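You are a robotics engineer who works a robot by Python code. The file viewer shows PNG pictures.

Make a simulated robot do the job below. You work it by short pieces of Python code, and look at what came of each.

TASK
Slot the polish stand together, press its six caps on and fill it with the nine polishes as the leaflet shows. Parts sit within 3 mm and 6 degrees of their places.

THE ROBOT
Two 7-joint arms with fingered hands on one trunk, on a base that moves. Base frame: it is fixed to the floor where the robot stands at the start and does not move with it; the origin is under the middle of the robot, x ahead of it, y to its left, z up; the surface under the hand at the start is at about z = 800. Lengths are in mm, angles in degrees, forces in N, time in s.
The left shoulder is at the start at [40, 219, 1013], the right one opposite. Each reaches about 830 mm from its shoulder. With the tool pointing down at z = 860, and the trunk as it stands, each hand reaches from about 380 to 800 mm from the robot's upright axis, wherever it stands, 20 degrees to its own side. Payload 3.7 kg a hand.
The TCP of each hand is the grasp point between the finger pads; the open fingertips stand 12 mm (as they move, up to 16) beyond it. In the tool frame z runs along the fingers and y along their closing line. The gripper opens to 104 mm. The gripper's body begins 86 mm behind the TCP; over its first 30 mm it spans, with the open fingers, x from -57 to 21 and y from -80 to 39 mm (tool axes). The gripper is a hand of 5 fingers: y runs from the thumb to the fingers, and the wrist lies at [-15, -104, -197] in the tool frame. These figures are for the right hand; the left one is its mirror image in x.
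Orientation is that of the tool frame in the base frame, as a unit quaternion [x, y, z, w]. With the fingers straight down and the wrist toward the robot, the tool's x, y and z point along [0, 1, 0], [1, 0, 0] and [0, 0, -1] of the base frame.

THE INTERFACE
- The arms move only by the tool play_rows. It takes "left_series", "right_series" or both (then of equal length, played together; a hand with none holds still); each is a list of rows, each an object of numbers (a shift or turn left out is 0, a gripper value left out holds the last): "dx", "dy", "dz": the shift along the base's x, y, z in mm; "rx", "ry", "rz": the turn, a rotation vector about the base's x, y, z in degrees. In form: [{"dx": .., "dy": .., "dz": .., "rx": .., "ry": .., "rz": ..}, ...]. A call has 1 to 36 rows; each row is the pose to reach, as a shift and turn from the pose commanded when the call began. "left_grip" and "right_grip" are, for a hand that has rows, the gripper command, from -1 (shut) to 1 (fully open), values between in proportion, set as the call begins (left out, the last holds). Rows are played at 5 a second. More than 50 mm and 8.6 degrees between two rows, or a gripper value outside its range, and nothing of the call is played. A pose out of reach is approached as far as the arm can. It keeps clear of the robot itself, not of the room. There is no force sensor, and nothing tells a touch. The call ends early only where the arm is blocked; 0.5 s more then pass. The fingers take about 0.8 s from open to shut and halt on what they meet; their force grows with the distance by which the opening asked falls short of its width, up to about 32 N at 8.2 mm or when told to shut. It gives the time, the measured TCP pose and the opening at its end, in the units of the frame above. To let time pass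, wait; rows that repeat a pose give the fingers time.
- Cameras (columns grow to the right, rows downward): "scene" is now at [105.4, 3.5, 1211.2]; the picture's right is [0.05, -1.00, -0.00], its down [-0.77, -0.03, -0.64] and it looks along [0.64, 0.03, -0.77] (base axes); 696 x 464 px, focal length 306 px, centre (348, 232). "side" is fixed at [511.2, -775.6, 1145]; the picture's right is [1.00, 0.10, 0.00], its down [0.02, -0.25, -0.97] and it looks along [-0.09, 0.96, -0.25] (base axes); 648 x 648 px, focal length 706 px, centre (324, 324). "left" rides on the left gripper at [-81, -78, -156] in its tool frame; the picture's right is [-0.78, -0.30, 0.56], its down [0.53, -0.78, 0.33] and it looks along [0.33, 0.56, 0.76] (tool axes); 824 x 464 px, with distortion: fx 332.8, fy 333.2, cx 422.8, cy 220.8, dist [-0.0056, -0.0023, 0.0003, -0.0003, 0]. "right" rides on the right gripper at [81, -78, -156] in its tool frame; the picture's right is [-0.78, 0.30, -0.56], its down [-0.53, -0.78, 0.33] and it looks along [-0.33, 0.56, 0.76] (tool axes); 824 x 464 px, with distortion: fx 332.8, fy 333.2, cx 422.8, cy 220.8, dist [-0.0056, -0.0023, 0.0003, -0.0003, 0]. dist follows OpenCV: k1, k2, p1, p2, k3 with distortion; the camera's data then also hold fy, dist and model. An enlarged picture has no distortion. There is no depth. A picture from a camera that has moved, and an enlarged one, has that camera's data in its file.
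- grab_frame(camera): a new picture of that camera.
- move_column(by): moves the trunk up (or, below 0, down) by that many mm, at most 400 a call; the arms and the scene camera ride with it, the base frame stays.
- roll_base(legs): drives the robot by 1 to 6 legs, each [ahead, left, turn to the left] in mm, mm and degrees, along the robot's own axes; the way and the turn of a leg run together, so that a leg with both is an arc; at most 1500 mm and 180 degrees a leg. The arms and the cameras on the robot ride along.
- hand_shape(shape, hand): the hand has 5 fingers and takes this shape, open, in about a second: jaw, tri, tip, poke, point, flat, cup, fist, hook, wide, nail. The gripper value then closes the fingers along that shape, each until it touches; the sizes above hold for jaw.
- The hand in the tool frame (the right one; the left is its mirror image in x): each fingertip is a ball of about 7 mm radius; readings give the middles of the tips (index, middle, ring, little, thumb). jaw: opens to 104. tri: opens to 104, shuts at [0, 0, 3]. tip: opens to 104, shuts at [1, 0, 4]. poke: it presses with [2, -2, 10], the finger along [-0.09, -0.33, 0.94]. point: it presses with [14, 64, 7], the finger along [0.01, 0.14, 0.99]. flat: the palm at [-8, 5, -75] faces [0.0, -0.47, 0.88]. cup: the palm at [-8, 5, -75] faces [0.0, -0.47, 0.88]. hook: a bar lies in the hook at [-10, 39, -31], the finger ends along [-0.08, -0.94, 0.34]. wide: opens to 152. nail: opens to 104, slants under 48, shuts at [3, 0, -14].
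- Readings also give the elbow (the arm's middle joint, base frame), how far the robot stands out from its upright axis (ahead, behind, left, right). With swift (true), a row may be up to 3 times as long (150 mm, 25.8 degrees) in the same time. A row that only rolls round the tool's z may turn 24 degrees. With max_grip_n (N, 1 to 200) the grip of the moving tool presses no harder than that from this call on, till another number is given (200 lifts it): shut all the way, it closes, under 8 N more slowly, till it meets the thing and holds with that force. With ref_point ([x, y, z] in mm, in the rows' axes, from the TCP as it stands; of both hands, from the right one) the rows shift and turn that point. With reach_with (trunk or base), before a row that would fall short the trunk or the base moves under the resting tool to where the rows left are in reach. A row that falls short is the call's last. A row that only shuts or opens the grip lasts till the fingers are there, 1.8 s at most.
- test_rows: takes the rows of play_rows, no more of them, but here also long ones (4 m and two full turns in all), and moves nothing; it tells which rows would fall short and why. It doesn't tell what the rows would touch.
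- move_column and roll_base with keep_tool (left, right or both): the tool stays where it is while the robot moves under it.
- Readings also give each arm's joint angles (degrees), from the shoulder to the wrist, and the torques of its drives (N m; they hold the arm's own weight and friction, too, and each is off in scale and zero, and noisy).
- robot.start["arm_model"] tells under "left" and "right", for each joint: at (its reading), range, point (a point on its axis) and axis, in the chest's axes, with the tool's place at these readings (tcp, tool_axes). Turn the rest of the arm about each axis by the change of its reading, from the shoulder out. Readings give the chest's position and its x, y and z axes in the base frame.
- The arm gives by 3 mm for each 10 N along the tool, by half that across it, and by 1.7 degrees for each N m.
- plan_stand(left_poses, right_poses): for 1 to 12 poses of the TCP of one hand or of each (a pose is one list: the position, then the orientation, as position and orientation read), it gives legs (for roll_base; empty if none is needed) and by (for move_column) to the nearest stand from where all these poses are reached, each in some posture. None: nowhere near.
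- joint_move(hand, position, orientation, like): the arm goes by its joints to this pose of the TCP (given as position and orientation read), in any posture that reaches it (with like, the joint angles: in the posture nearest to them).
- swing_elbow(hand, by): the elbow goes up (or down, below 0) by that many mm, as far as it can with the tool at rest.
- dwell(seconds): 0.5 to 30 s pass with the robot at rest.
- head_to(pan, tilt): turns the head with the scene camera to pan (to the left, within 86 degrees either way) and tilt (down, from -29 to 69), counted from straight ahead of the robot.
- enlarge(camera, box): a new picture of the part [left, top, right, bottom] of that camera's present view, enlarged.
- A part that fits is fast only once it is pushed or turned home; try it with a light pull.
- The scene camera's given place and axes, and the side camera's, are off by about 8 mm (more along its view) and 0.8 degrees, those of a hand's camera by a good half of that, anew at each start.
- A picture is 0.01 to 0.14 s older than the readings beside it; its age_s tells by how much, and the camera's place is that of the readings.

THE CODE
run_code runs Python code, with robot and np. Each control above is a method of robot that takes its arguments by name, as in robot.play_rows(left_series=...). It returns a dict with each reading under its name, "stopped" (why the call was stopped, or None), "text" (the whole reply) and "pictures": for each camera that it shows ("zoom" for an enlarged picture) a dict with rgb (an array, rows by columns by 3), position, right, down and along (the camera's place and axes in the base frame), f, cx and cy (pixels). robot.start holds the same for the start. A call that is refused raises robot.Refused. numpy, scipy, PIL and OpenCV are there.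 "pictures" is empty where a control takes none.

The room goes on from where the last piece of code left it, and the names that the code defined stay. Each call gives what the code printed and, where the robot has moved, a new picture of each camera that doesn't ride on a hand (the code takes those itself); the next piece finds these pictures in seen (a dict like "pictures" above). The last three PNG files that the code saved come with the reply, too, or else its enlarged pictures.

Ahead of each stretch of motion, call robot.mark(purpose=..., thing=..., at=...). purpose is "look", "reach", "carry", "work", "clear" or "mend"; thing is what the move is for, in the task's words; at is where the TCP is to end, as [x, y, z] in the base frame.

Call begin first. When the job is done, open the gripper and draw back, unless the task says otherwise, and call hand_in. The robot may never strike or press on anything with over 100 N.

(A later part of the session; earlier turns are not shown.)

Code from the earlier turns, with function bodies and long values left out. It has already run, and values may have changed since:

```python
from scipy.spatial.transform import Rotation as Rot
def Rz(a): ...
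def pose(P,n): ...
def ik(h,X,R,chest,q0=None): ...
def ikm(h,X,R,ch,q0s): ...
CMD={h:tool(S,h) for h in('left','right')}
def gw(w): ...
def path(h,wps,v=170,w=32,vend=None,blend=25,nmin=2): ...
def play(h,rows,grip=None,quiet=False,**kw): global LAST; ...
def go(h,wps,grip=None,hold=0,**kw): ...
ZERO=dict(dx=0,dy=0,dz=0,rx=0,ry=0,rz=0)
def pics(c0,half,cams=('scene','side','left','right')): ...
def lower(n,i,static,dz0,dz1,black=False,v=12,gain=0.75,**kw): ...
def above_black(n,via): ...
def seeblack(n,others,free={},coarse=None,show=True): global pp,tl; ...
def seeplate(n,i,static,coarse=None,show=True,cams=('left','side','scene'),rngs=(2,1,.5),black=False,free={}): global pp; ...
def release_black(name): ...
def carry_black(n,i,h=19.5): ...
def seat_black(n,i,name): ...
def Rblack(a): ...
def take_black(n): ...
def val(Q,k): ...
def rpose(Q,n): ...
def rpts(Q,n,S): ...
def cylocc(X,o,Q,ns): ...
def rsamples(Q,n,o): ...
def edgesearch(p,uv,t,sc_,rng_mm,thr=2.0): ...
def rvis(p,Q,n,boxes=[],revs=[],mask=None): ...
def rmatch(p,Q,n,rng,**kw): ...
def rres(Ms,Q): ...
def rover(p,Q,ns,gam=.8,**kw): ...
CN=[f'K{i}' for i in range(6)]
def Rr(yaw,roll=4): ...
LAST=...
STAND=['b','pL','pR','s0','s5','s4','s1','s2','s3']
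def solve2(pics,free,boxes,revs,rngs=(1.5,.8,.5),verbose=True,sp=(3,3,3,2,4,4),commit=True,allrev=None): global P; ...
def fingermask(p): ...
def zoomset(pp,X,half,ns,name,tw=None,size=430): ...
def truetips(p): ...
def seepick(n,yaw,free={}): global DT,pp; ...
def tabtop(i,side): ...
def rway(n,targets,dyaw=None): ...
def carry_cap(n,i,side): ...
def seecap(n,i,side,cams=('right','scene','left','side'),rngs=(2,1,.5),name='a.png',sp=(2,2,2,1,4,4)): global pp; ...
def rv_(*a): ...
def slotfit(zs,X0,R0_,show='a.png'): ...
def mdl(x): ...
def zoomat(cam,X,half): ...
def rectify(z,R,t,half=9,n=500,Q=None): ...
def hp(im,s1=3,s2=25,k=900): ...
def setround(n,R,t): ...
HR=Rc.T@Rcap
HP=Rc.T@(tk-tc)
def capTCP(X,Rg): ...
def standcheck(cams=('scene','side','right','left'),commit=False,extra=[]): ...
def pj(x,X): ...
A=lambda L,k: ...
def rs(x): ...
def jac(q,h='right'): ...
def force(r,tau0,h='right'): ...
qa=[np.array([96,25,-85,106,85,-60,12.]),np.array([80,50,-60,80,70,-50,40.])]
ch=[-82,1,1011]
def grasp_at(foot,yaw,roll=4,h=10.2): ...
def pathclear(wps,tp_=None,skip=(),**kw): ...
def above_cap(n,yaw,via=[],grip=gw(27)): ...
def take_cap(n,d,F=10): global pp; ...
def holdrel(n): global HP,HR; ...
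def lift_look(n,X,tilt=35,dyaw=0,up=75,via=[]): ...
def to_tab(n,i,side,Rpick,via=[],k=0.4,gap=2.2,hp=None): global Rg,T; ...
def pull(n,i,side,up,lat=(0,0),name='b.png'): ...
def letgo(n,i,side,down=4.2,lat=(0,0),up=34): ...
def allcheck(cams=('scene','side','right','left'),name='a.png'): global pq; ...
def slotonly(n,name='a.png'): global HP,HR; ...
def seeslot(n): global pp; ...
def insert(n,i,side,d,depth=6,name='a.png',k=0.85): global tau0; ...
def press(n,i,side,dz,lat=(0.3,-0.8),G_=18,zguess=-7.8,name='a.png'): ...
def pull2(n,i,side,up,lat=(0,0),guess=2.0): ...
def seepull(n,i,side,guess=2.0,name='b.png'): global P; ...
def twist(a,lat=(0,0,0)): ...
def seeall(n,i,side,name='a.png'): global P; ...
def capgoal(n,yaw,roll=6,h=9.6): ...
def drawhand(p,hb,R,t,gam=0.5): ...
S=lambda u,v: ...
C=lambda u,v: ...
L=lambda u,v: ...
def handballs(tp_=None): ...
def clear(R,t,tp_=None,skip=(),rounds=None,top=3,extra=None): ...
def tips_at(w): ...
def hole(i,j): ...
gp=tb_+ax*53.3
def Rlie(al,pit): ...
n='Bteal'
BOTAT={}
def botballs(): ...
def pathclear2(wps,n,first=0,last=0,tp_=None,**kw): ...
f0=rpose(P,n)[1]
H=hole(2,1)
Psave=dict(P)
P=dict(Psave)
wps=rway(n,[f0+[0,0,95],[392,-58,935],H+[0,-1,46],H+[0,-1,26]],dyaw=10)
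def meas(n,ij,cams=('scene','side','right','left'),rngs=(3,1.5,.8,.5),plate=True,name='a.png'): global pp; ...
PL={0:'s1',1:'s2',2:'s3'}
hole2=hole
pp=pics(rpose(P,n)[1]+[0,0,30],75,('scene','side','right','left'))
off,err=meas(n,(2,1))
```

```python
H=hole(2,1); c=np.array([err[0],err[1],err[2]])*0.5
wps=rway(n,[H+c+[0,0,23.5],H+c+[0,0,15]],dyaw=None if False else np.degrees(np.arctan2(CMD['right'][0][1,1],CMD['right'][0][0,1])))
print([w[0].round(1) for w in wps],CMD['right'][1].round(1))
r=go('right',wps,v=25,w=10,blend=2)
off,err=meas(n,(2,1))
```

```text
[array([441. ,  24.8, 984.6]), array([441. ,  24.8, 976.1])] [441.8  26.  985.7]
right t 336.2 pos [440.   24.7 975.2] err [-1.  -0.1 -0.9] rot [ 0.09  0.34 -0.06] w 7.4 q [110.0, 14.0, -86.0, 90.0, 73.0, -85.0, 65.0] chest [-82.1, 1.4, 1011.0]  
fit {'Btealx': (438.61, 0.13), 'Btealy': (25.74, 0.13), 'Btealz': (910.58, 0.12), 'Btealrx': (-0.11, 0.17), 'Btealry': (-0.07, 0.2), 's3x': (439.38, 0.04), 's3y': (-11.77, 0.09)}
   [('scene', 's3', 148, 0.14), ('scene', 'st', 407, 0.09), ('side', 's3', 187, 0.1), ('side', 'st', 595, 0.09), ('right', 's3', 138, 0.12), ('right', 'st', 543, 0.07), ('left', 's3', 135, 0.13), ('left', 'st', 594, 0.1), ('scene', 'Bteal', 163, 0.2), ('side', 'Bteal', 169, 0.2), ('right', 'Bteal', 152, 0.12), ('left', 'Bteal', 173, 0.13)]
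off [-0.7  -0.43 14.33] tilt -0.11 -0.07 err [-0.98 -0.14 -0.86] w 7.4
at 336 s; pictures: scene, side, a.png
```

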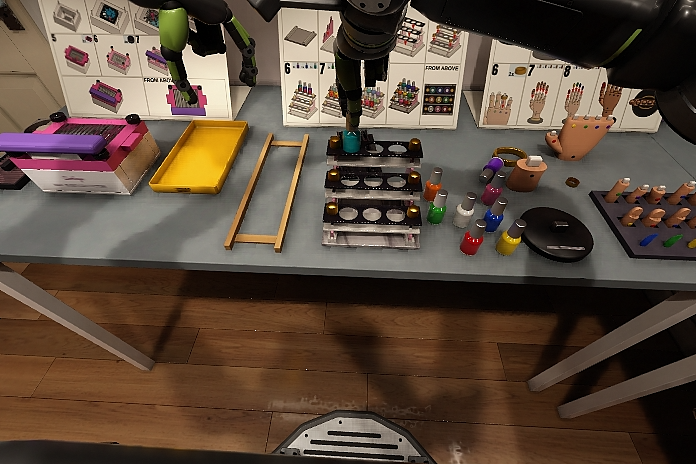

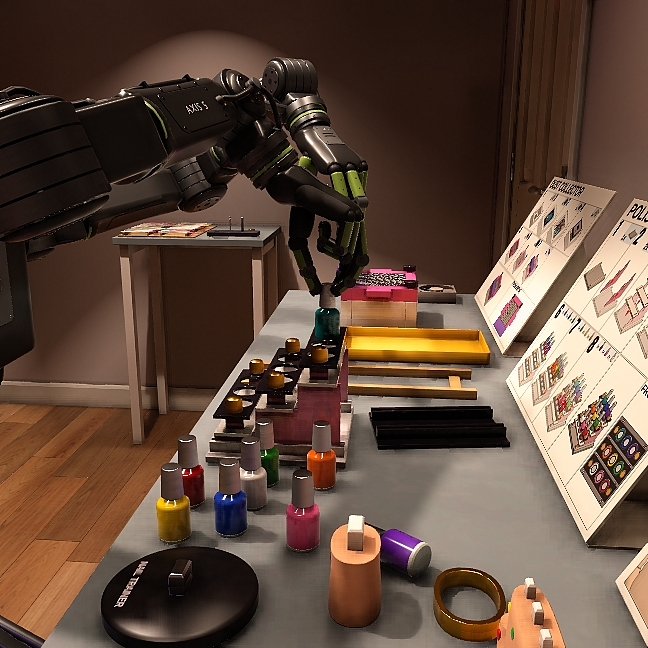

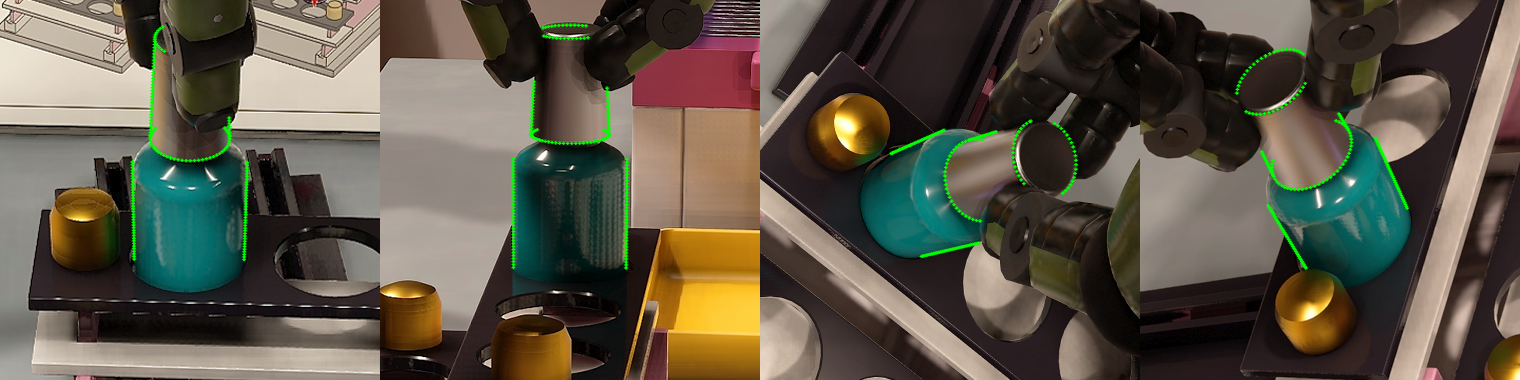

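```python
t=CMD['right'][1]+[0.3,0.3,-15.0]
r=go('right',[(t,None)],v=40)
robot.mark(purpose='clear',thing='teal polish',at=[float(x) for x in t])
r=play('right',[ZERO],grip=gw(28))
P[n+'z']-=14.3; BOTAT[n]=(2,1)
off,err=meas(n,(2,1),rngs=(2,1,.5))
```

```text
right t 337.3 pos [440.7  26.1 962.3] err [-0.6  1.   1.2] rot [ 0.09  0.34 -0.06] w 7.1 q [110.0, 14.0, -88.0, 90.0, 73.0, -83.0, 66.0] chest [-82.0, 0.5, 1010.4]  
right t 338.6 pos [441.9  24.9 962.3] err [ 0.6 -0.2  1.2] rot [0.03 0.09 0.01] w 26.6 q [110.0, 15.0, -88.0, 91.0, 72.0, -83.0, 67.0] chest [-81.8, 0.5, 1010.3]  
fit {'Btealx': (439.14, 0.12), 'Btealy': (26.29, 0.14), 'Btealz': (897.0, 0.07), 'Btealrx': (-0.21, 0.16), 'Btealry': (-0.03, 0.15), 's3x': (439.37, 0.04), 's3y': (-11.8, 0.09)}
   [('scene', 's3', 150, 0.17), ('scene', 'st', 509, 0.11), ('side', 's3', 185, 0.1), ('side', 'st', 665, 0.08), ('right', 's3', 134, 0.11), ('right', 'st', 556, 0.07), ('left', 's3', 124, 0.15), ('left', 'st', 607, 0.09), ('scene', 'Bteal', 169, 0.09), ('side', 'Bteal', 195, 0.09), ('right', 'Bteal', 183, 0.12), ('left', 'Bteal', 208, 0.09)]
off [-0.16  0.15  0.76] tilt -0.21 -0.03 err [ 0.62 -0.24  1.24] w 26.6
at 339 s; pictures: scene, side, a.png
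```

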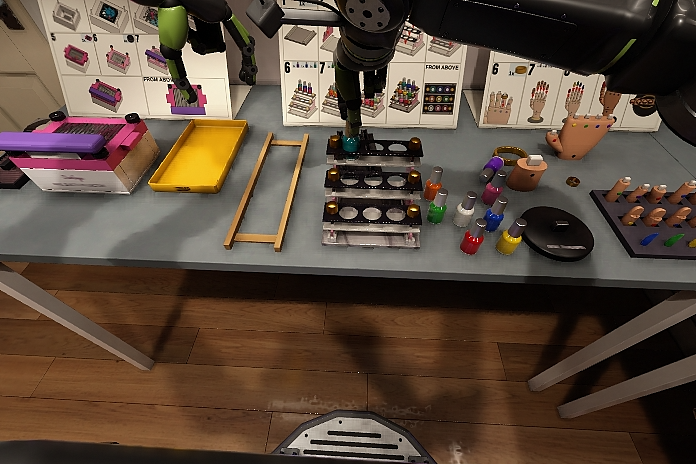

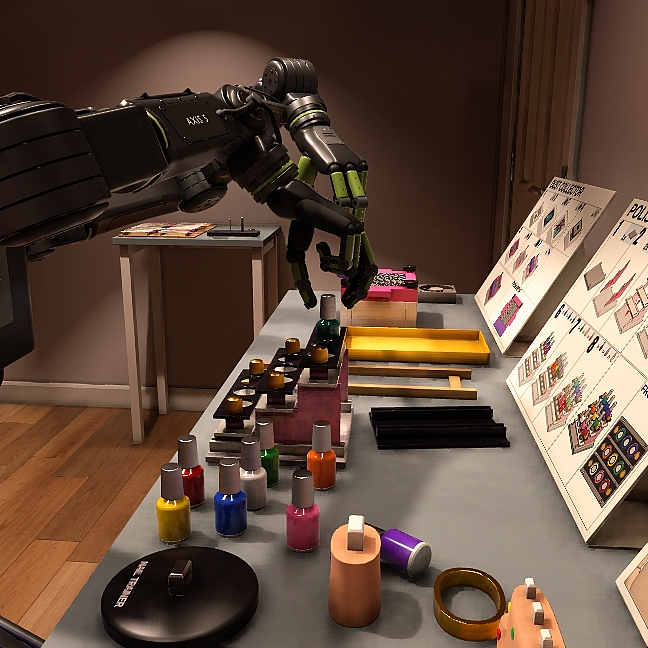

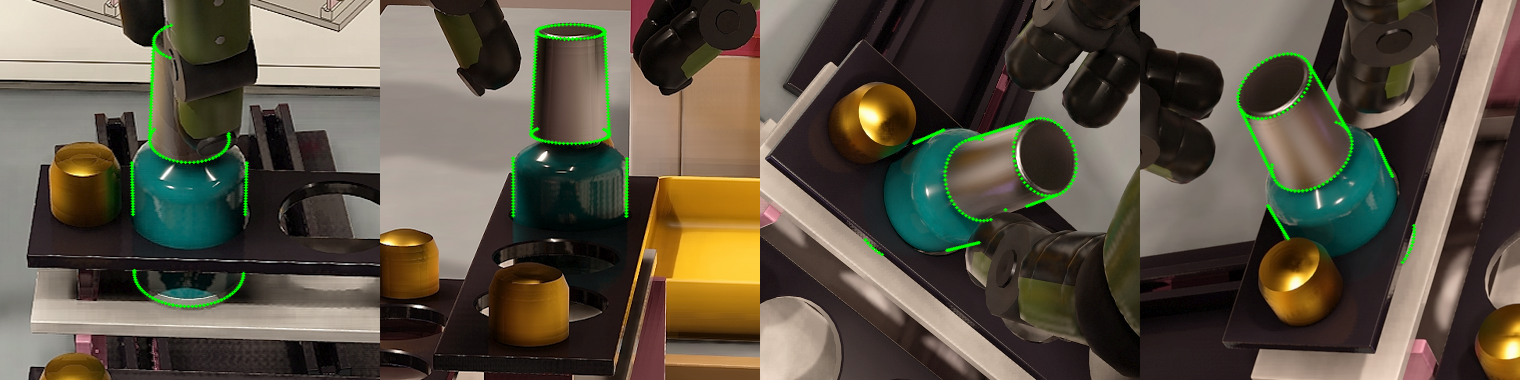

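```python
n='Bpurple'
pq=pics(gp,70,('scene','side'))
solve2(pq,{n:['x','y','z','rx','ry']},[],['Bpink','Borange','Bblue','Byellow'],rngs=(1.5,.8,.5),commit=False)
Rb,tb_=rpose(P,n); print(Rb[:,2],tb_,gp,(gp-tb_)@Rb[:,2])
zoomset(pq,gp+[15,-10,0],60,[n],'a.png',size=600)
hgrip=(gp-tb_)@Rb[:,2]
def Rup(phi,al):  # tool z azimuth phi, pitched down by al, index side up
    z=np.array([np.cos(np.radians(al)),0,-np.sin(np.radians(al))]); x=np.array([np.sin(np.radians(al)),0,np.cos(np.radians(al))]); return Rz(phi)@np.column_stack([x,np.cross(z,x),z])
R=Rlie(10,0); print('axis in tool',(R.T@Rb[:,2]).round(3),(Rup(0,10).T@[0,0,1]).round(3))
q0s=qa+[np.array(LAST['right_joint angles']),np.array([30,20,-30,90,0,0,0.])]
for al in (10,15):
  for phi in (-20,0,15,30,45,60,75,90):
    R=Rup(phi,al); t=hole(2,-1)+[0,0,0.75+hgrip]-R@[0,-1.5,3.6]
    b=ikm('right',t,R,ch,q0s)
    print(al,phi,clear(R,t,tips_at(13),skip=(n,),top=2),clear(R,t,tips_at(19),skip=(n,),top=1),round(b[0],1),b[1].round(),b[4][3].round())
```

```text
fit {'Bpurplex': (541.92, 0.09), 'Bpurpley': (-273.7, 0.16), 'Bpurplez': (814.04, 0.12), 'Bpurplerx': (-54.94, 0.24), 'Bpurplery': (-71.19, 0.14)}
   [('scene', 'Bpurple', 257, 0.11), ('scene', 'st', 584, 0.11), ('side', 'Bpurple', 226, 0.09), ('side', 'st', 333, 0.08)]
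[-0.79  0.61  0.  ] [ 541.99 -273.58  814.12] [ 499.64 -241.21  814.12] 53.300000000000004
axis in tool [ 0.98 -0.   -0.17] [ 0.98  0.   -0.17]
10 -20 [(5.4, 'K4', 12), (10.5, 'K2', 41)] [(4.0, 'K4', 12)] 0.0 [  40.  -23.  -43.   87.  -83. -114.  134.] [151. -81. 800.]
10 0 [(1.4, 'K2', 41), (4.2, 'K4', 13)] [(1.4, 'K2', 41)] 8.3 [  32.  -15.  -45.  107.  -71. -101.  126.] [ 130. -124.  763.]
10 15 [(1.4, 'K2', 40), (4.0, 'K4', 13)] [(1.4, 'K2', 40)] 15.4 [ 29.  -8. -43. 120. -56. -93. 120.] [ 121. -163.  745.]
10 30 [(1.4, 'K2', 39), (4.0, 'K4', 13)] [(1.4, 'K2', 39)] 16.1 [ 27.   1. -37. 128. -36. -84. 115.] [ 116. -209.  737.]
10 45 [(1.4, 'K2', 39), (1.4, 's3', 40)] [(1.4, 'K2', 39)] 12.8 [ 27.  10. -29. 131. -12. -75. 110.] [ 114. -261.  739.]
10 60 [(-0.6, 's3', 40), (6.2, 'K4', 14)] [(-0.6, 's3', 40)] 15.1 [ 27.  18. -22. 129.  14. -64. 102.] [ 113. -311.  751.]
10 75 [(-0.8, 's3', 39), (4.6, 'K4', 37)] [(-0.8, 's3', 39)] 22.6 [ 31.  28. -20. 121.  42. -52.  90.] [ 119. -360.  778.]
10 90 [(2.1, 's3', 40), (4.1, 'K4', 36)] [(2.1, 's3', 40)] 34.1 [ 40.  38. -28. 110.  75. -41.  69.] [ 134. -406.  826.]
15 -20 [(5.9, 'K4', 12), (13.5, 'pR', 12)] [(4.4, 'K4', 12)] 1.4 [ 122.  -17. -129.   87.   84. -114. -137.] [ 217. -112. 1160.]
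15 0 [(4.5, 'K4', 12), (6.2, 'K2', 41)] [(3.7, 'K4', 12)] 6.6 [  34.  -16.  -43.  107.  -69. -104.  121.] [ 137. -115.  771.]
15 15 [(4.4, 'K4', 12), (6.1, 'K2', 40)] [(3.7, 'K4', 12)] 13.6 [ 31.  -9. -41. 119. -54. -97. 114.] [ 130. -153.  754.]
15 30 [(4.5, 'K4', 13), (6.1, 'K2', 39)] [(4.0, 'K4', 12)] 16.3 [ 30.  -1. -36. 128. -33. -90. 110.] [ 130. -201.  746.]
15 45 [(4.2, 's3', 40), (5.1, 'K4', 13)] [(4.2, 's3', 40)] 12.8 [ 31.  10. -30. 131.  -9. -82. 108.] [ 133. -263.  751.]
15 60 [(2.2, 's3', 40), (6.7, 'K4', 14)] [(2.2, 's3', 40)] 15.0 [ 32.  21. -24. 129.  16. -70. 103.] [ 131. -322.  768.]
15 75 [(2.3, 's3', 39), (6.5, 'K4', 37)] [(2.3, 's3', 39)] 22.4 [ 35.  31. -23. 122.  42. -56.  92.] [ 132. -372.  797.]
15 90 [(5.3, 's3', 40), (5.9, 'K4', 36)] [(5.3, 's3', 40)] 33.7 [ 44.  41. -33. 110.  73. -43.  72.] [ 142. -417.  847.]
at 339 s; pictures: a.png
```

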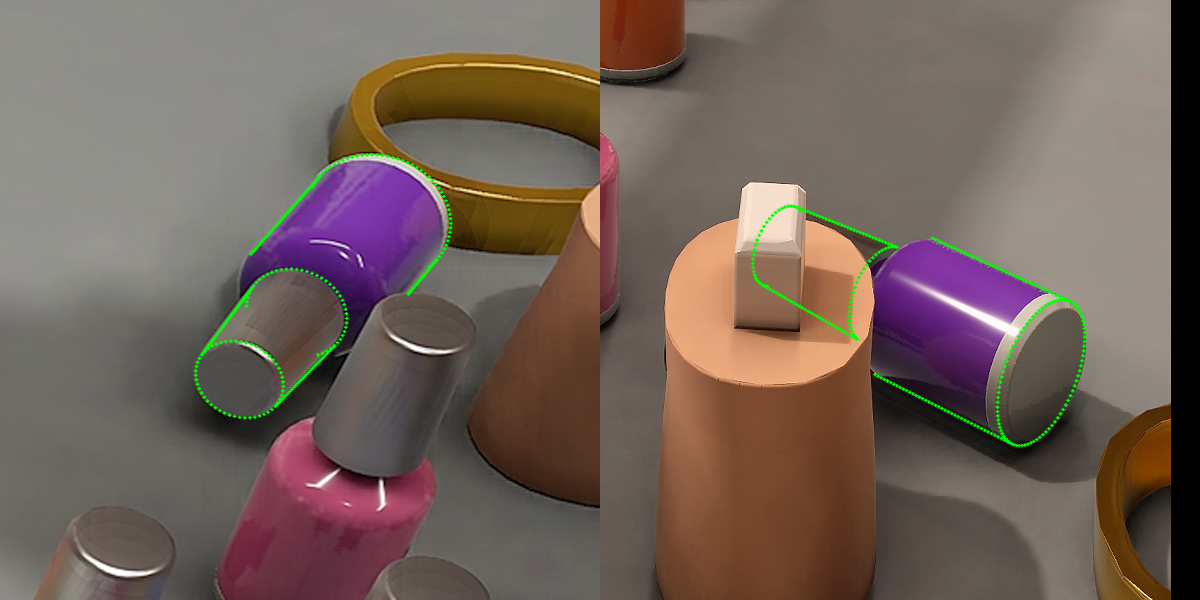

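```python
def pickp(al,pit,h=hgrip,up=0.):
    R=Rlie(al,pit); g=tb_+Rb[:,2]*h+[0,0,up]; return g-R@[0,-1.0,3.6],R
for al in (12,15,18,21,25):
    for pit in (-10,-5,0,5,10):
        t,R=pickp(al,pit)
        c=[min(clear(R,t-R[:,2]*s,tips_at(19),skip=(n,'table'),top=1)[0] for s in (0,10,20,40))]
        print(al,pit,clear(R,t,tips_at(19),skip=(n,),top=3),c,round(ikm('right',t,R,ch,qa)[0],1))
for al in (12,15,18,21,25):
  for phi in (15,30,80,90,100,110):
    R=Rup(phi,al); t=hole(2,-1)+[0,0,0.75+hgrip]-R@[0,-1.5,3.6]
    print(al,phi,clear(R,t,tips_at(13),skip=(n,),top=2),clear(R,t,tips_at(19),skip=(n,),top=1))
```

```text
12 -10 [(3.1, 'table', 24), (8.5, 'Bpink', 34), (12.0, 'arm', 39)] [(8.5, 'Bpink', 34)] 52.4
12 -5 [(4.7, 'table', 24), (9.6, 'Bpink', 33), (14.9, 'arm', 29)] [(9.6, 'Bpink', 33)] 54.1
12 0 [(4.8, 'table', 0), (10.4, 'Bpink', 33), (15.9, 'arm', 28)] [(10.4, 'Bpink', 33)] 52.3
12 5 [(3.1, 'table', 0), (12.1, 'Bpink', 33), (17.0, 'arm', 28)] [(12.1, 'Bpink', 33)] 48.8
12 10 [(1.5, 'table', 0), (14.6, 'Bpink', 33), (18.3, 'arm', 28)] [(14.6, 'Bpink', 33)] 45.4
15 -10 [(3.1, 'table', 24), (4.8, 'Bpink', 34), (12.2, 'arm', 39)] [(4.8, 'Bpink', 34)] 49.8
15 -5 [(4.7, 'table', 24), (6.2, 'Bpink', 33), (15.8, 'arm', 28)] [(6.2, 'Bpink', 33)] 51.5
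15 0 [(4.3, 'table', 0), (7.0, 'Bpink', 33), (16.7, 'arm', 28)] [(7.0, 'Bpink', 33)] 53.4
15 5 [(2.7, 'table', 0), (8.8, 'Bpink', 33), (17.8, 'arm', 28)] [(8.8, 'Bpink', 33)] 49.8
15 10 [(1.1, 'table', 0), (11.5, 'Bpink', 33), (19.0, 'arm', 26)] [(11.5, 'Bpink', 33)] 46.3
18 -10 [(1.2, 'Bpink', 34), (3.1, 'table', 24), (12.6, 'arm', 39)] [(1.2, 'Bpink', 34)] 47.3
18 -5 [(2.8, 'Bpink', 33), (4.7, 'table', 24), (16.6, 'arm', 28)] [(2.8, 'Bpink', 33)] 48.9
18 0 [(3.6, 'Bpink', 33), (3.9, 'table', 0), (17.5, 'arm', 28)] [(3.6, 'Bpink', 33)] 50.9
18 5 [(2.3, 'table', 0), (5.5, 'Bpink', 33), (18.5, 'arm', 27)] [(5.5, 'Bpink', 33)] 50.6
18 10 [(0.6, 'table', 0), (8.3, 'Bpink', 33), (19.2, 'arm', 24)] [(8.3, 'Bpink', 33)] 47.0
21 -10 [(-2.2, 'Bpink', 34), (3.1, 'table', 24), (13.2, 'arm', 39)] [(-2.2, 'Bpink', 34)] 44.9
21 -5 [(-0.6, 'Bpink', 33), (4.7, 'table', 24), (17.4, 'arm', 28)] [(-0.6, 'Bpink', 33)] 46.5
21 0 [(0.1, 'Bpink', 33), (3.5, 'table', 0), (18.2, 'arm', 27)] [(0.1, 'Bpink', 33)] 48.5
21 5 [(1.8, 'table', 0), (2.2, 'Bpink', 33), (18.9, 'arm', 25)] [(2.2, 'Bpink', 33)] 50.8
21 10 [(0.2, 'table', 0), (5.2, 'Bpink', 33), (19.2, 'arm', 24)] [(5.2, 'Bpink', 33)] 47.6
25 -10 [(-6.4, 'Bpink', 34), (3.0, 'table', 24), (14.4, 'arm', 39)] [(-6.4, 'Bpink', 34)] 42.0
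25 -5 [(-4.9, 'Bpink', 33), (4.6, 'table', 0), (18.3, 'arm', 27)] [(-4.9, 'Bpink', 33)] 43.5
25 0 [(-4.4, 'Bpink', 33), (2.9, 'table', 0), (18.8, 'arm', 25)] [(-4.4, 'Bpink', 33)] 45.4
25 5 [(-2.2, 'Bpink', 33), (1.3, 'table', 0), (19.0, 'arm', 24)] [(-2.2, 'Bpink', 33)] 47.6
25 10 [(-0.3, 'table', 0), (1.1, 'Bpink', 33), (19.2, 'arm', 24)] [(1.1, 'Bpink', 33)] 48.2
12 15 [(3.2, 'K2', 40), (4.2, 'K4', 13)] [(3.2, 'K2', 40)]
12 30 [(3.2, 'K2', 39), (4.2, 'K4', 13)] [(3.2, 'K2', 39)]
12 80 [(1.9, 's3', 39), (5.0, 'K4', 37)] [(1.9, 's3', 39)]
12 90 [(3.4, 's3', 40), (4.7, 'K4', 36)] [(3.4, 's3', 40)]
12 100 [(1.1, 's3', 40), (4.7, 'K4', 36)] [(1.1, 's3', 40)]
12 110 [(-0.4, 's3', 40), (6.3, 'K4', 36)] [(-0.4, 's3', 40)]
15 15 [(4.4, 'K4', 12), (6.1, 'K2', 40)] [(3.7, 'K4', 12)]
15 30 [(4.5, 'K4', 13), (6.1, 'K2', 39)] [(4.0, 'K4', 12)]
15 80 [(3.7, 's3', 39), (6.2, 'K4', 37)] [(3.7, 's3', 39)]
15 90 [(5.3, 's3', 40), (5.9, 'K4', 36)] [(5.3, 's3', 40)]
15 100 [(3.0, 's3', 40), (5.9, 'K4', 36)] [(3.0, 's3', 40)]
15 110 [(1.5, 's3', 40), (7.5, 'K4', 36)] [(1.5, 's3', 40)]
18 15 [(4.5, 'K4', 12), (9.0, 'K2', 40)] [(3.9, 'K4', 12)]
18 30 [(4.9, 'K4', 13), (9.0, 'K2', 39)] [(4.0, 'K4', 12)]
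18 80 [(5.9, 's3', 39), (7.6, 'K4', 37)] [(5.9, 's3', 39)]
18 90 [(7.4, 'K4', 36), (7.5, 's3', 39)] [(7.4, 'K4', 36)]
18 100 [(5.2, 's3', 40), (7.3, 'K4', 36)] [(5.2, 's3', 40)]
18 110 [(3.7, 's3', 40), (8.8, 'K4', 36)] [(3.7, 's3', 40)]
21 15 [(4.6, 'K4', 12), (11.6, 'pR', 13)] [(4.0, 'K4', 12)]
21 30 [(5.0, 'K4', 12), (11.6, 'pR', 13)] [(4.1, 'K4', 12)]
21 80 [(8.3, 's3', 39), (9.3, 'K4', 37)] [(8.3, 's3', 39)]
21 90 [(9.0, 'K4', 36), (9.9, 's3', 39)] [(9.0, 'K4', 36)]
21 100 [(7.7, 's3', 40), (9.0, 'K4', 36)] [(7.7, 's3', 40)]
21 110 [(6.2, 's3', 40), (10.4, 'K4', 36)] [(6.2, 's3', 40)]
25 15 [(4.8, 'K4', 12), (12.0, 'pR', 13)] [(4.3, 'K4', 12)]
25 30 [(5.0, 'K4', 12), (12.0, 'pR', 13)] [(4.3, 'K4', 12)]
25 80 [(11.4, 'K4', 13), (11.8, 's3', 39)] [(11.6, 'K4', 37)]
25 90 [(11.4, 'K4', 36), (13.3, 's3', 39)] [(11.4, 'K4', 36)]
25 100 [(11.3, 's3', 40), (11.4, 'K4', 36)] [(11.3, 's3', 40)]
25 110 [(9.9, 's3', 40), (12.7, 'K4', 36)] [(9.9, 's3', 40)]
at 339 s; pictures: none, as the robot has not moved
```

```python
R=Rlie(15,0); t=gp+[0,0,0.3]-R@[0,0,3.6]; TG=(t,R)
t0=CMD['right'][1]
wps=[(t0+[0,0,38],None),(np.array([492,-175,975.]),Rlie(12,0)),(t+[0,0,95],R),(t+[0,0,32],R)]
print(pathclear(wps,tips_at(22),skip=(n,'Bteal')), pathclear(wps,tips_at(22),skip=(n,)), clear(R,t,tips_at(22),skip=(n,)))
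rows=path('right',wps); tx=robot.test_rows(right_series=rows)['text']; print(len(rows),tx[:80])
assert 'every row is in reach' in tx
robot.mark(purpose='mend',thing='purple polish (lying on the table)',at=[float(x) for x in t])
r=go('right',wps,grip=gw(31))
pp=pics(gp+[0,0,20],75,('scene','side','right'))
solve2(pp,{n:['x','y','z','rx','ry']},[],['Bpink','Borange','Bblue','Byellow'],rngs=(2.5,1.2,.6),commit=True)
R_,t_,tp=truetips(pp[2]); Rb,tb_=rpose(P,n); print(((tp-tb_)@np.column_stack([Rb[:,2],np.cross([0,0,1],Rb[:,2]),[0,0,1]])).round(1)); print(np.array(LAST['right_position'])-CMD['right'][1])
zoomset(pp,gp+[0,0,30],70,[n,'Bpink'],'a.png',size=500)
```

```text
(15.0, 'arm', 27, 14, 15, array([ 499., -241.,  850.])) (3.2, 'Bteal', 24, 0, 15, array([441.,  25., 969.])) [(4.6, 'table', 0), (7.1, 'Bpink', 33), (14.7, 'arm', 28)]
15 every row is in reach
right fingertips at the last pose, as now bent (base frame
right t 342.9 pos [ 500.2 -242.   849.3] err [ 1.3 -1.4 -0.6] rot [0.09 0.06 0.24] w 28.1 q [89.0, 53.0, -82.0, 90.0, 87.0, -58.0, -20.0] chest [-82.5, -0.4, 1009.2]  
fit {'Bpurplex': (541.95, 0.09), 'Bpurpley': (-273.34, 0.15), 'Bpurplez': (813.95, 0.12), 'Bpurplerx': (-54.38, 0.26), 'Bpurplery': (-71.56, 0.13)}
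   [('scene', 'Bpurple', 231, 0.1), ('scene', 'st', 434, 0.11), ('side', 'Bpurple', 210, 0.13), ('side', 'st', 316, 0.08), ('right', 'Bpurple', 125, 0.09), ('right', 'st', 236, 0.08)]
true-cmd [ 1.71 -0.37 -0.01] [0.11 0.   0.23]
[[ 59.6 -22.7  28.8]
 [ 43.8 -22.9  34.8]
 [ 51.1  22.5  32.2]]
[ 1.3  -1.36 -0.6 ]
at 343 s; pictures: scene, side, a.png
```

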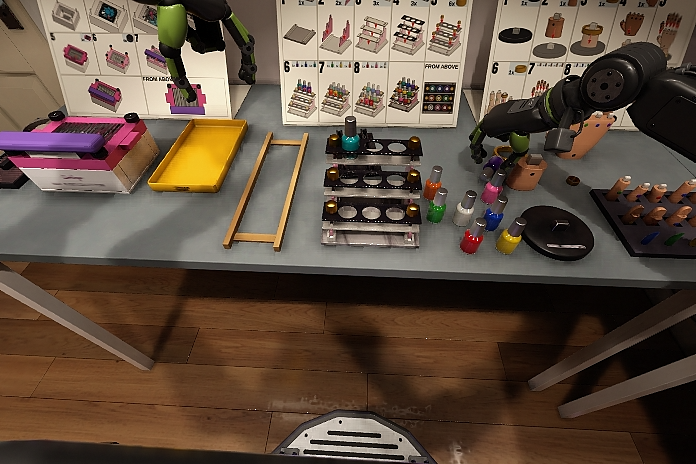

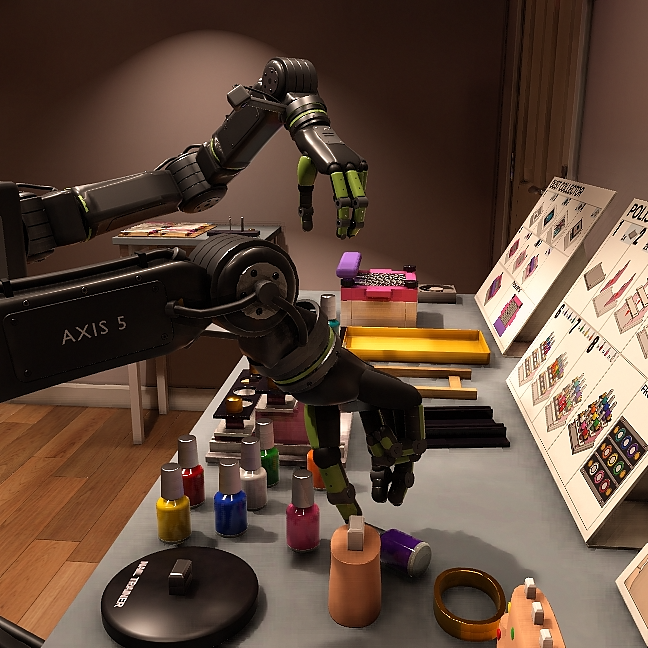

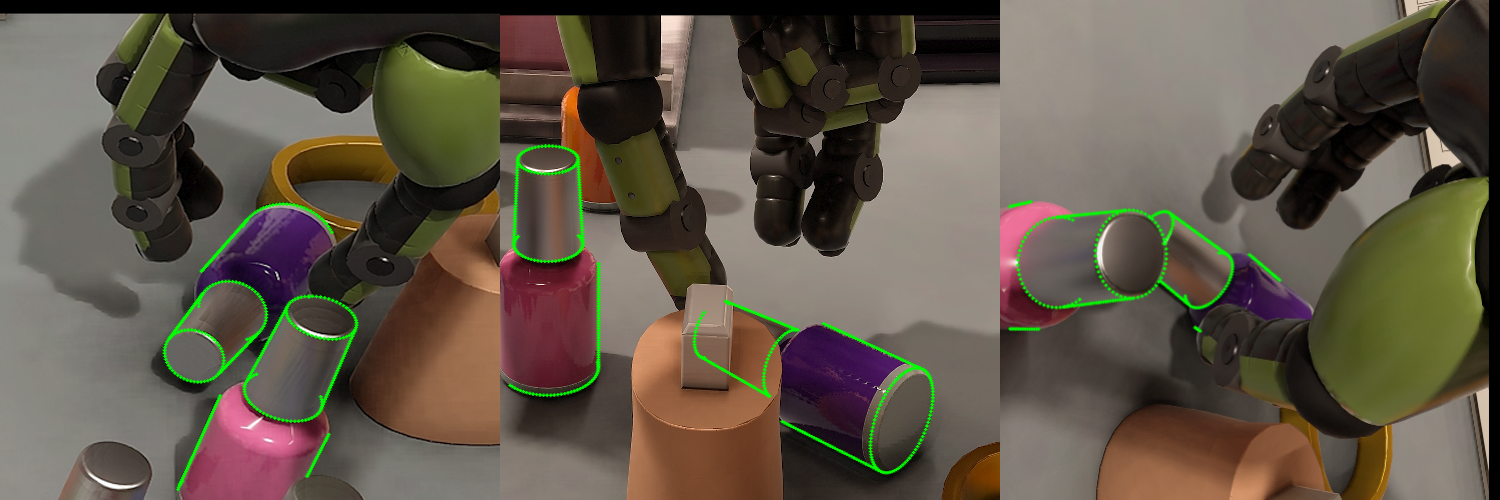

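```python
t=TG[0]+Rb[:,2]*0.7+[0,0,-0.5]
r=go('right',[(t,None)],v=70)
r=play('right',[ZERO],grip=-1,max_grip_n=10)
print(LAST['right_fingertips'])
pp=pics(gp+[0,0,20],75,('scene','side','right'))
solve2(pp,{n:['x','y','z','rx','ry'],'Bpink':['x','y']},[],['Borange','Bblue','Byellow'],rngs=(2.5,1.2,.6),commit=True)
def inhand():
    R_,t_,tp=truetips(pp[2]); Rb,tb_=rpose(P,n); d=tp-tb_; h=d@Rb[:,2]; rad=d-h[:,None]*Rb[:,2]
    a=R_.T@Rb[:,2]
    print('tips h',h.round(1),'r',np.linalg.norm(rad,axis=1).round(1),'radial in tool',(rad@R_).round(1).tolist(),'axis in tool',a.round(3),'al',np.degrees(np.arctan2(-a[2],a[0])).round(1))
inhand()
zoomset(pp,gp+[0,0,20],60,[n,'Bpink'],'a.png',size=500)
```

```text
right t 344.2 pos [ 499.8 -240.5  818.1] err [ 1.5 -0.3  0.7] rot [0.09 0.06 0.24] w 28.1 q [86.0, 54.0, -83.0, 91.0, 85.0, -54.0, -20.0] chest [-82.5, -0.5, 1009.2]  
right t 345.7 pos [ 499.8 -240.5  818.4] err [ 1.5 -0.3  1. ] rot [ 0.06 -0.05  0.24] w 12.6 q [86.0, 54.0, -83.0, 91.0, 85.0, -54.0, -20.0] chest [-82.5, -0.4, 1009.2]  
[[9.8, 11.9, 5.0], [-9.0, 12.4, 4.0], [-24.7, -7.0, -60.5], [-36.4, -7.9, -66.6], [0.2, -14.3, 2.8]]
fit {'Bpurplex': (541.74, 0.1), 'Bpurpley': (-274.14, 0.21), 'Bpurplez': (813.98, 0.16), 'Bpurplerx': (-53.6, 0.31), 'Bpurplery': (-71.87, 0.15), 'Bpinkx': (442.25, 0.05), 'Bpinky': (-237.09, 0.1)}
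   [('scene', 'Bpurple', 157, 0.11), ('scene', 'Bpink', 244, 0.13), ('scene', 'st', 193, 0.11), ('side', 'Bpurple', 203, 0.17), ('side', 'Bpink', 212, 0.08), ('right', 'Bpurple', 13, 0.13), ('right', 'Bpink', 246, 0.09)]
true-cmd [ 1.88 -0.28  0.81] [ 0.08 -0.08  0.25]
tips h [61.4 43.6 53. ] r [14.6 14.7 12.2] radial in tool [[1.0, 14.1, 3.4], [-0.5, 14.5, -2.4], [-0.4, -12.1, -1.1]] axis in tool [ 0.96 -0.01 -0.27] al 15.4
at 346 s; pictures: scene, side, a.png
```

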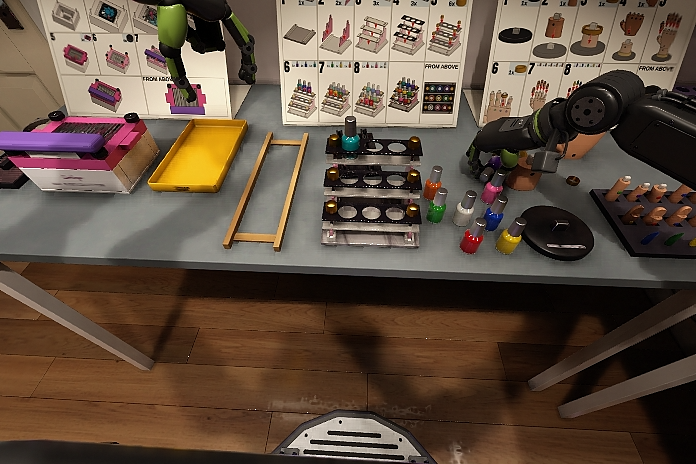

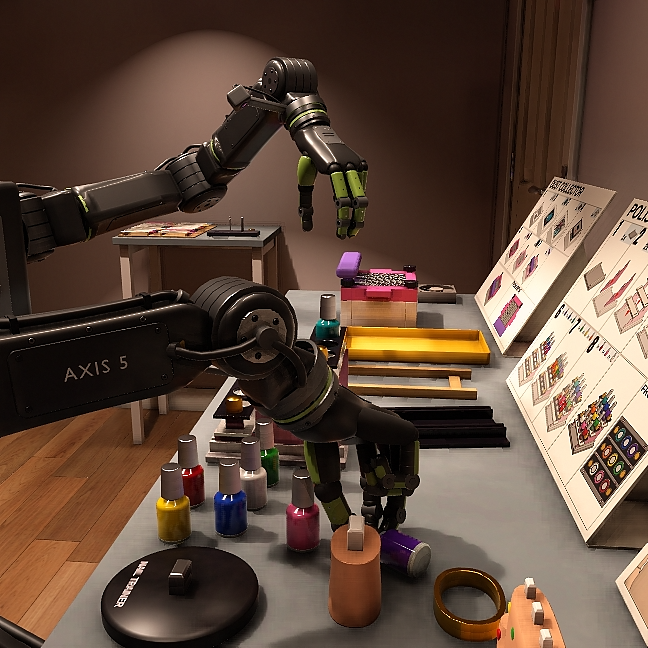

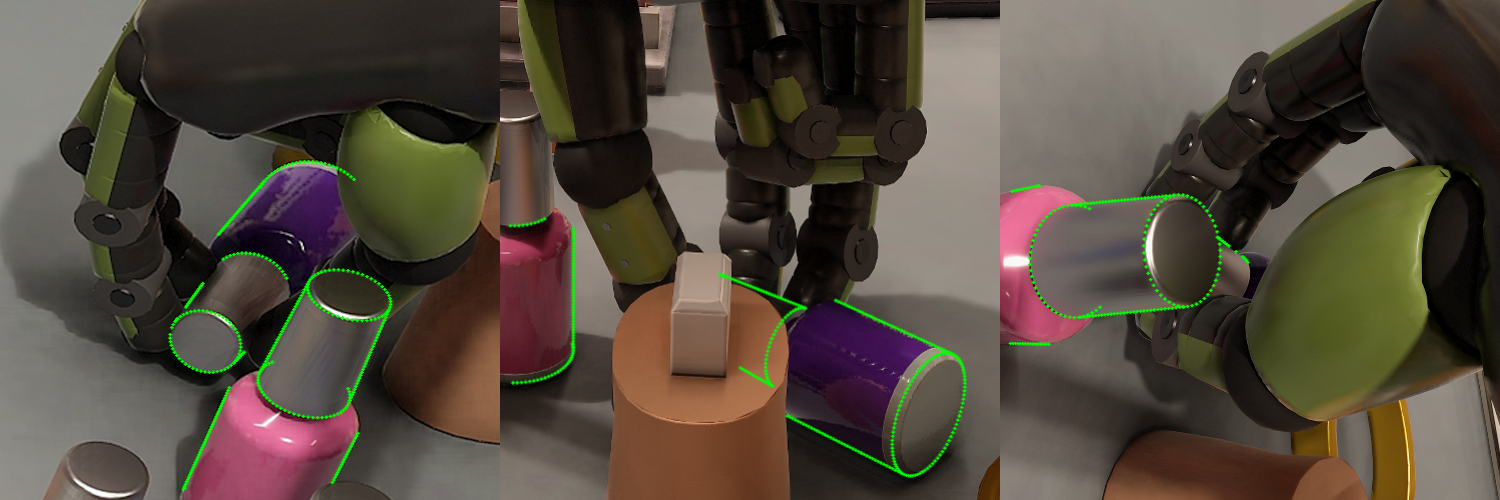

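```python
holdrel(n)
t=CMD['right'][1]+[2,1,22]
robot.mark(purpose='mend',thing='purple polish',at=[float(x) for x in t])
r=go('right',[(t,None)],v=60)
for k,d in zip('xyz',[2,1,22]): P[n+k]+=d
print(LAST['right_fingertips'])
X=rpose(P,n)[1]+Rb[:,2]*35
pp=pics(X,80,('scene','side','right'))
zoomset(pp,X,60,[n,'Bpink'],'b.png',size=500)
solve2(pp,{n:['x','y','z','rx','ry']},[],['Bpink','Borange','Bblue','Byellow'],rngs=(4,2.5,1.2,.6),commit=True)
inhand()
zoomset(pp,X,60,[n,'Bpink'],'a.png',size=500)
```

```text
right t 347.0 pos [ 500.4 -239.4  839.6] err [ 0.1 -0.2  0.2] rot [0.09 0.06 0.24] w 12.6 q [89.0, 53.0, -84.0, 90.0, 87.0, -56.0, -20.0] chest [-81.9, -0.4, 1009.1]  
[[9.8, 11.9, 5.0], [-9.0, 12.4, 4.0], [-25.5, -4.3, -65.1], [-36.9, -5.9, -69.9], [0.2, -14.3, 2.8]]
fit {'Bpurplex': (542.28, 0.12), 'Bpurpley': (-274.16, 0.22), 'Bpurplez': (836.35, 0.17), 'Bpurplerx': (-55.81, 0.39), 'Bpurplery': (-70.23, 0.14)}
   [('scene', 'Bpurple', 143, 0.18), ('scene', 'st', 347, 0.12), ('side', 'Bpurple', 219, 0.16), ('side', 'st', 198, 0.06), ('right', 'Bpurple', 87, 0.11), ('right', 'st', 175, 0.06)]
true-cmd [0.13 1.26 0.92] [0.13 0.02 0.27]
tips h [63.7 45.8 54.4] r [14.5 15.1 12. ] radial in tool [[0.7, 14.0, 3.7], [-0.9, 15.0, -2.0], [0.0, -11.9, -1.0]] axis in tool [ 0.96  0.02 -0.26] al 15.2
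at 347 s; pictures: scene, side, b.png, a.png
```

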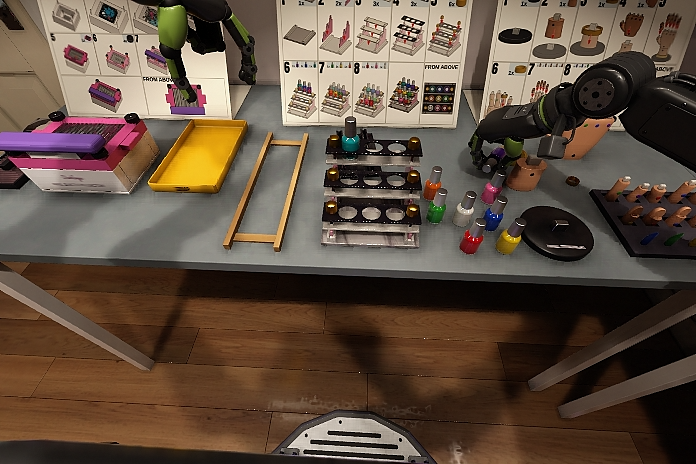

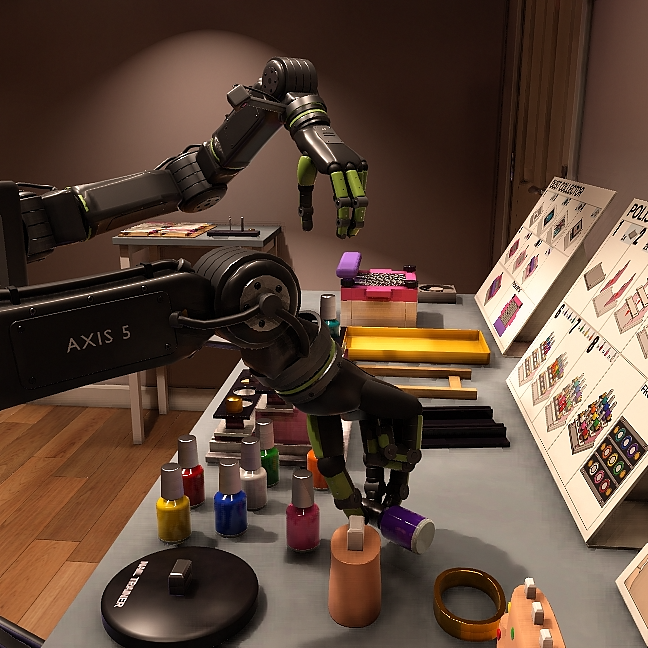

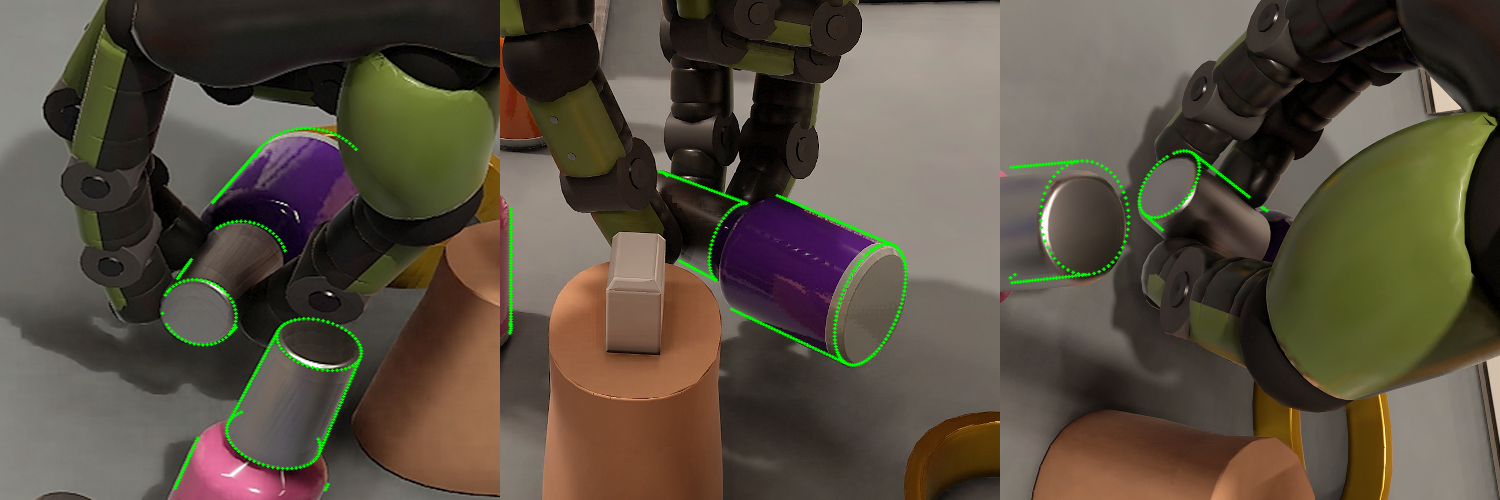

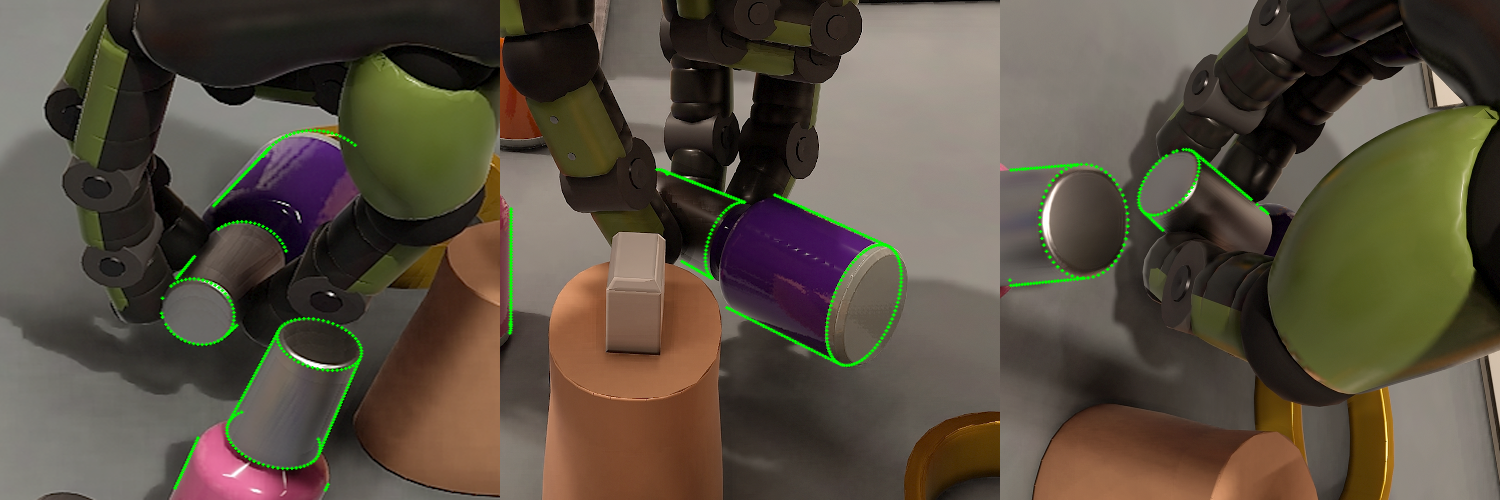

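```python
holdrel(n); Rc,tc=CMD['right']
a=HR[:,2]  # bottle axis in tool
def Rupright(phi):
    R=Rup(phi,15); v=R@a; ax_=np.cross(v,[0,0,1]); return Rot.from_rotvec(ax_/np.linalg.norm(ax_)*np.arcsin(np.linalg.norm(ax_))).as_matrix()@R
Rf=Rupright(90); H=hole(2,-1)+[0,0,0.75]
tf=H-Rf@HP
print(np.degrees(Rot.from_matrix(Rf@Rc.T).as_rotvec()).round(1),tf.round(1))
from scipy.spatial.transform import Slerp
sl=Slerp([0,1],Rot.from_matrix([Rc,Rf]))
wps=[(tc+[0,0,75],None),(np.array([480,-170,1000.]),sl(0.5).as_matrix()),(tf+[0,0,58],Rf),(tf+[0,1,27],Rf)]
print(pathclear2(wps,n))
rows=path('right',wps); print(len(rows)); tx=robot.test_rows(right_series=rows)['text']; print(tx)
q=np.array(LAST['right_joint angles'])
for r_ in rows[::2]+[rows[-1]]:
    R=rv_(r_['rx'],r_['ry'],r_['rz'])@Rc; t=tc+[r_['dx'],r_['dy'],r_['dz']]
    q,e,mg,pts=ik('right',t,R,np.array(ch,float),q); print(t.round(),q.round(),round(e,2),round(mg),pts[3].round(),pts[5].round())
```

```text
[ 83.1  40.1 -40.3] [440.5 -52.6 951.7]
[(20.2, 'arm', 87), (22.2, 'arm', 83), (41.3, 'arm', 79), (55.2, 'arm', 78), (61.2, 'arm', 77), (68.4, 'arm', 77), (77.0, 'arm', 77), (83.8, 'Bpink', 78), (86.2, 'Bpink', 77), (90.9, 'Bpink', 77), (96.8, 'Bpink', 81), (91.1, 's3', 76), (76.2, 's3', 74), (58.9, 's3', 73), (43.3, 'K4', 73), (26.5, 'K4', 77), (19.0, 'K4', 77), (21.1, 'K4', 81), (21.1, 'K4', 97), (4.8, 'K4', 97), (4.3, 'K4', 97)]
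21
every row is in reach
right fingertips at the last pose, as now bent (base frame): [[452.0, -45.0, 986.0], [454.0, -50.0, 969.0], [436.0, -121.0, 972.0], [435.0, -129.0, 961.0], [425.0, -49.0, 978.0]]
[ 500. -239.  848.] [ 79.  51. -68.  90.  81. -64. -21.] 0.0 51 [ 167. -454.  978.] [ 408. -300. 1042.]
[ 500. -238.  905.] [ 88.  51. -71.  88.  86. -68. -21.] 0.0 47 [ 172. -451. 1011.] [ 408. -300. 1099.]
[ 496. -224.  934.] [ 90.  50. -69.  85.  92. -70. -15.] 0.0 45 [ 176. -447. 1018.] [ 413. -309. 1123.]
[ 491. -206.  955.] [ 88.  49. -64.  83.  97. -70.  -7.] 0.0 45 [ 179. -445. 1015.] [ 415. -318. 1134.]
[ 486. -189.  977.] [ 86.  48. -58.  82. 100. -70.   2.] 0.0 45 [ 181. -443. 1006.] [ 414. -325. 1139.]
[ 480. -171.  997.] [ 82.  48. -52.  83. 101. -69.  13.] 0.0 46 [ 181. -441.  992.] [ 409. -329. 1139.]
[ 471. -143. 1002.] [ 74.  47. -45.  89.  98. -65.  26.] 0.0 50 [ 179. -440.  964.] [ 396. -318. 1120.]
[ 461. -113. 1005.] [ 66.  46. -39.  96.  93. -60.  41.] 0.0 48 [ 175. -435.  934.] [ 379. -300. 1096.]
[ 451.  -83. 1007.] [ 60.  44. -36. 103.  87. -53.  57.] 0.0 41 [ 169. -431.  909.] [ 359. -277. 1071.]
[ 441.  -55. 1007.] [ 55.  43. -35. 110.  76. -46.  76.] 0.0 34 [ 163. -424.  886.] [ 337. -249. 1045.]
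[441. -52. 979.] [ 49.  41. -34. 111.  73. -44.  75.] 0.0 33 [ 153. -419.  864.] [ 335. -246. 1014.]
[441. -52. 979.] [ 49.  41. -34. 111.  73. -44.  75.] 0.0 33 [ 153. -419.  864.] [ 335. -246. 1014.]
at 347 s; pictures: scene, side
```

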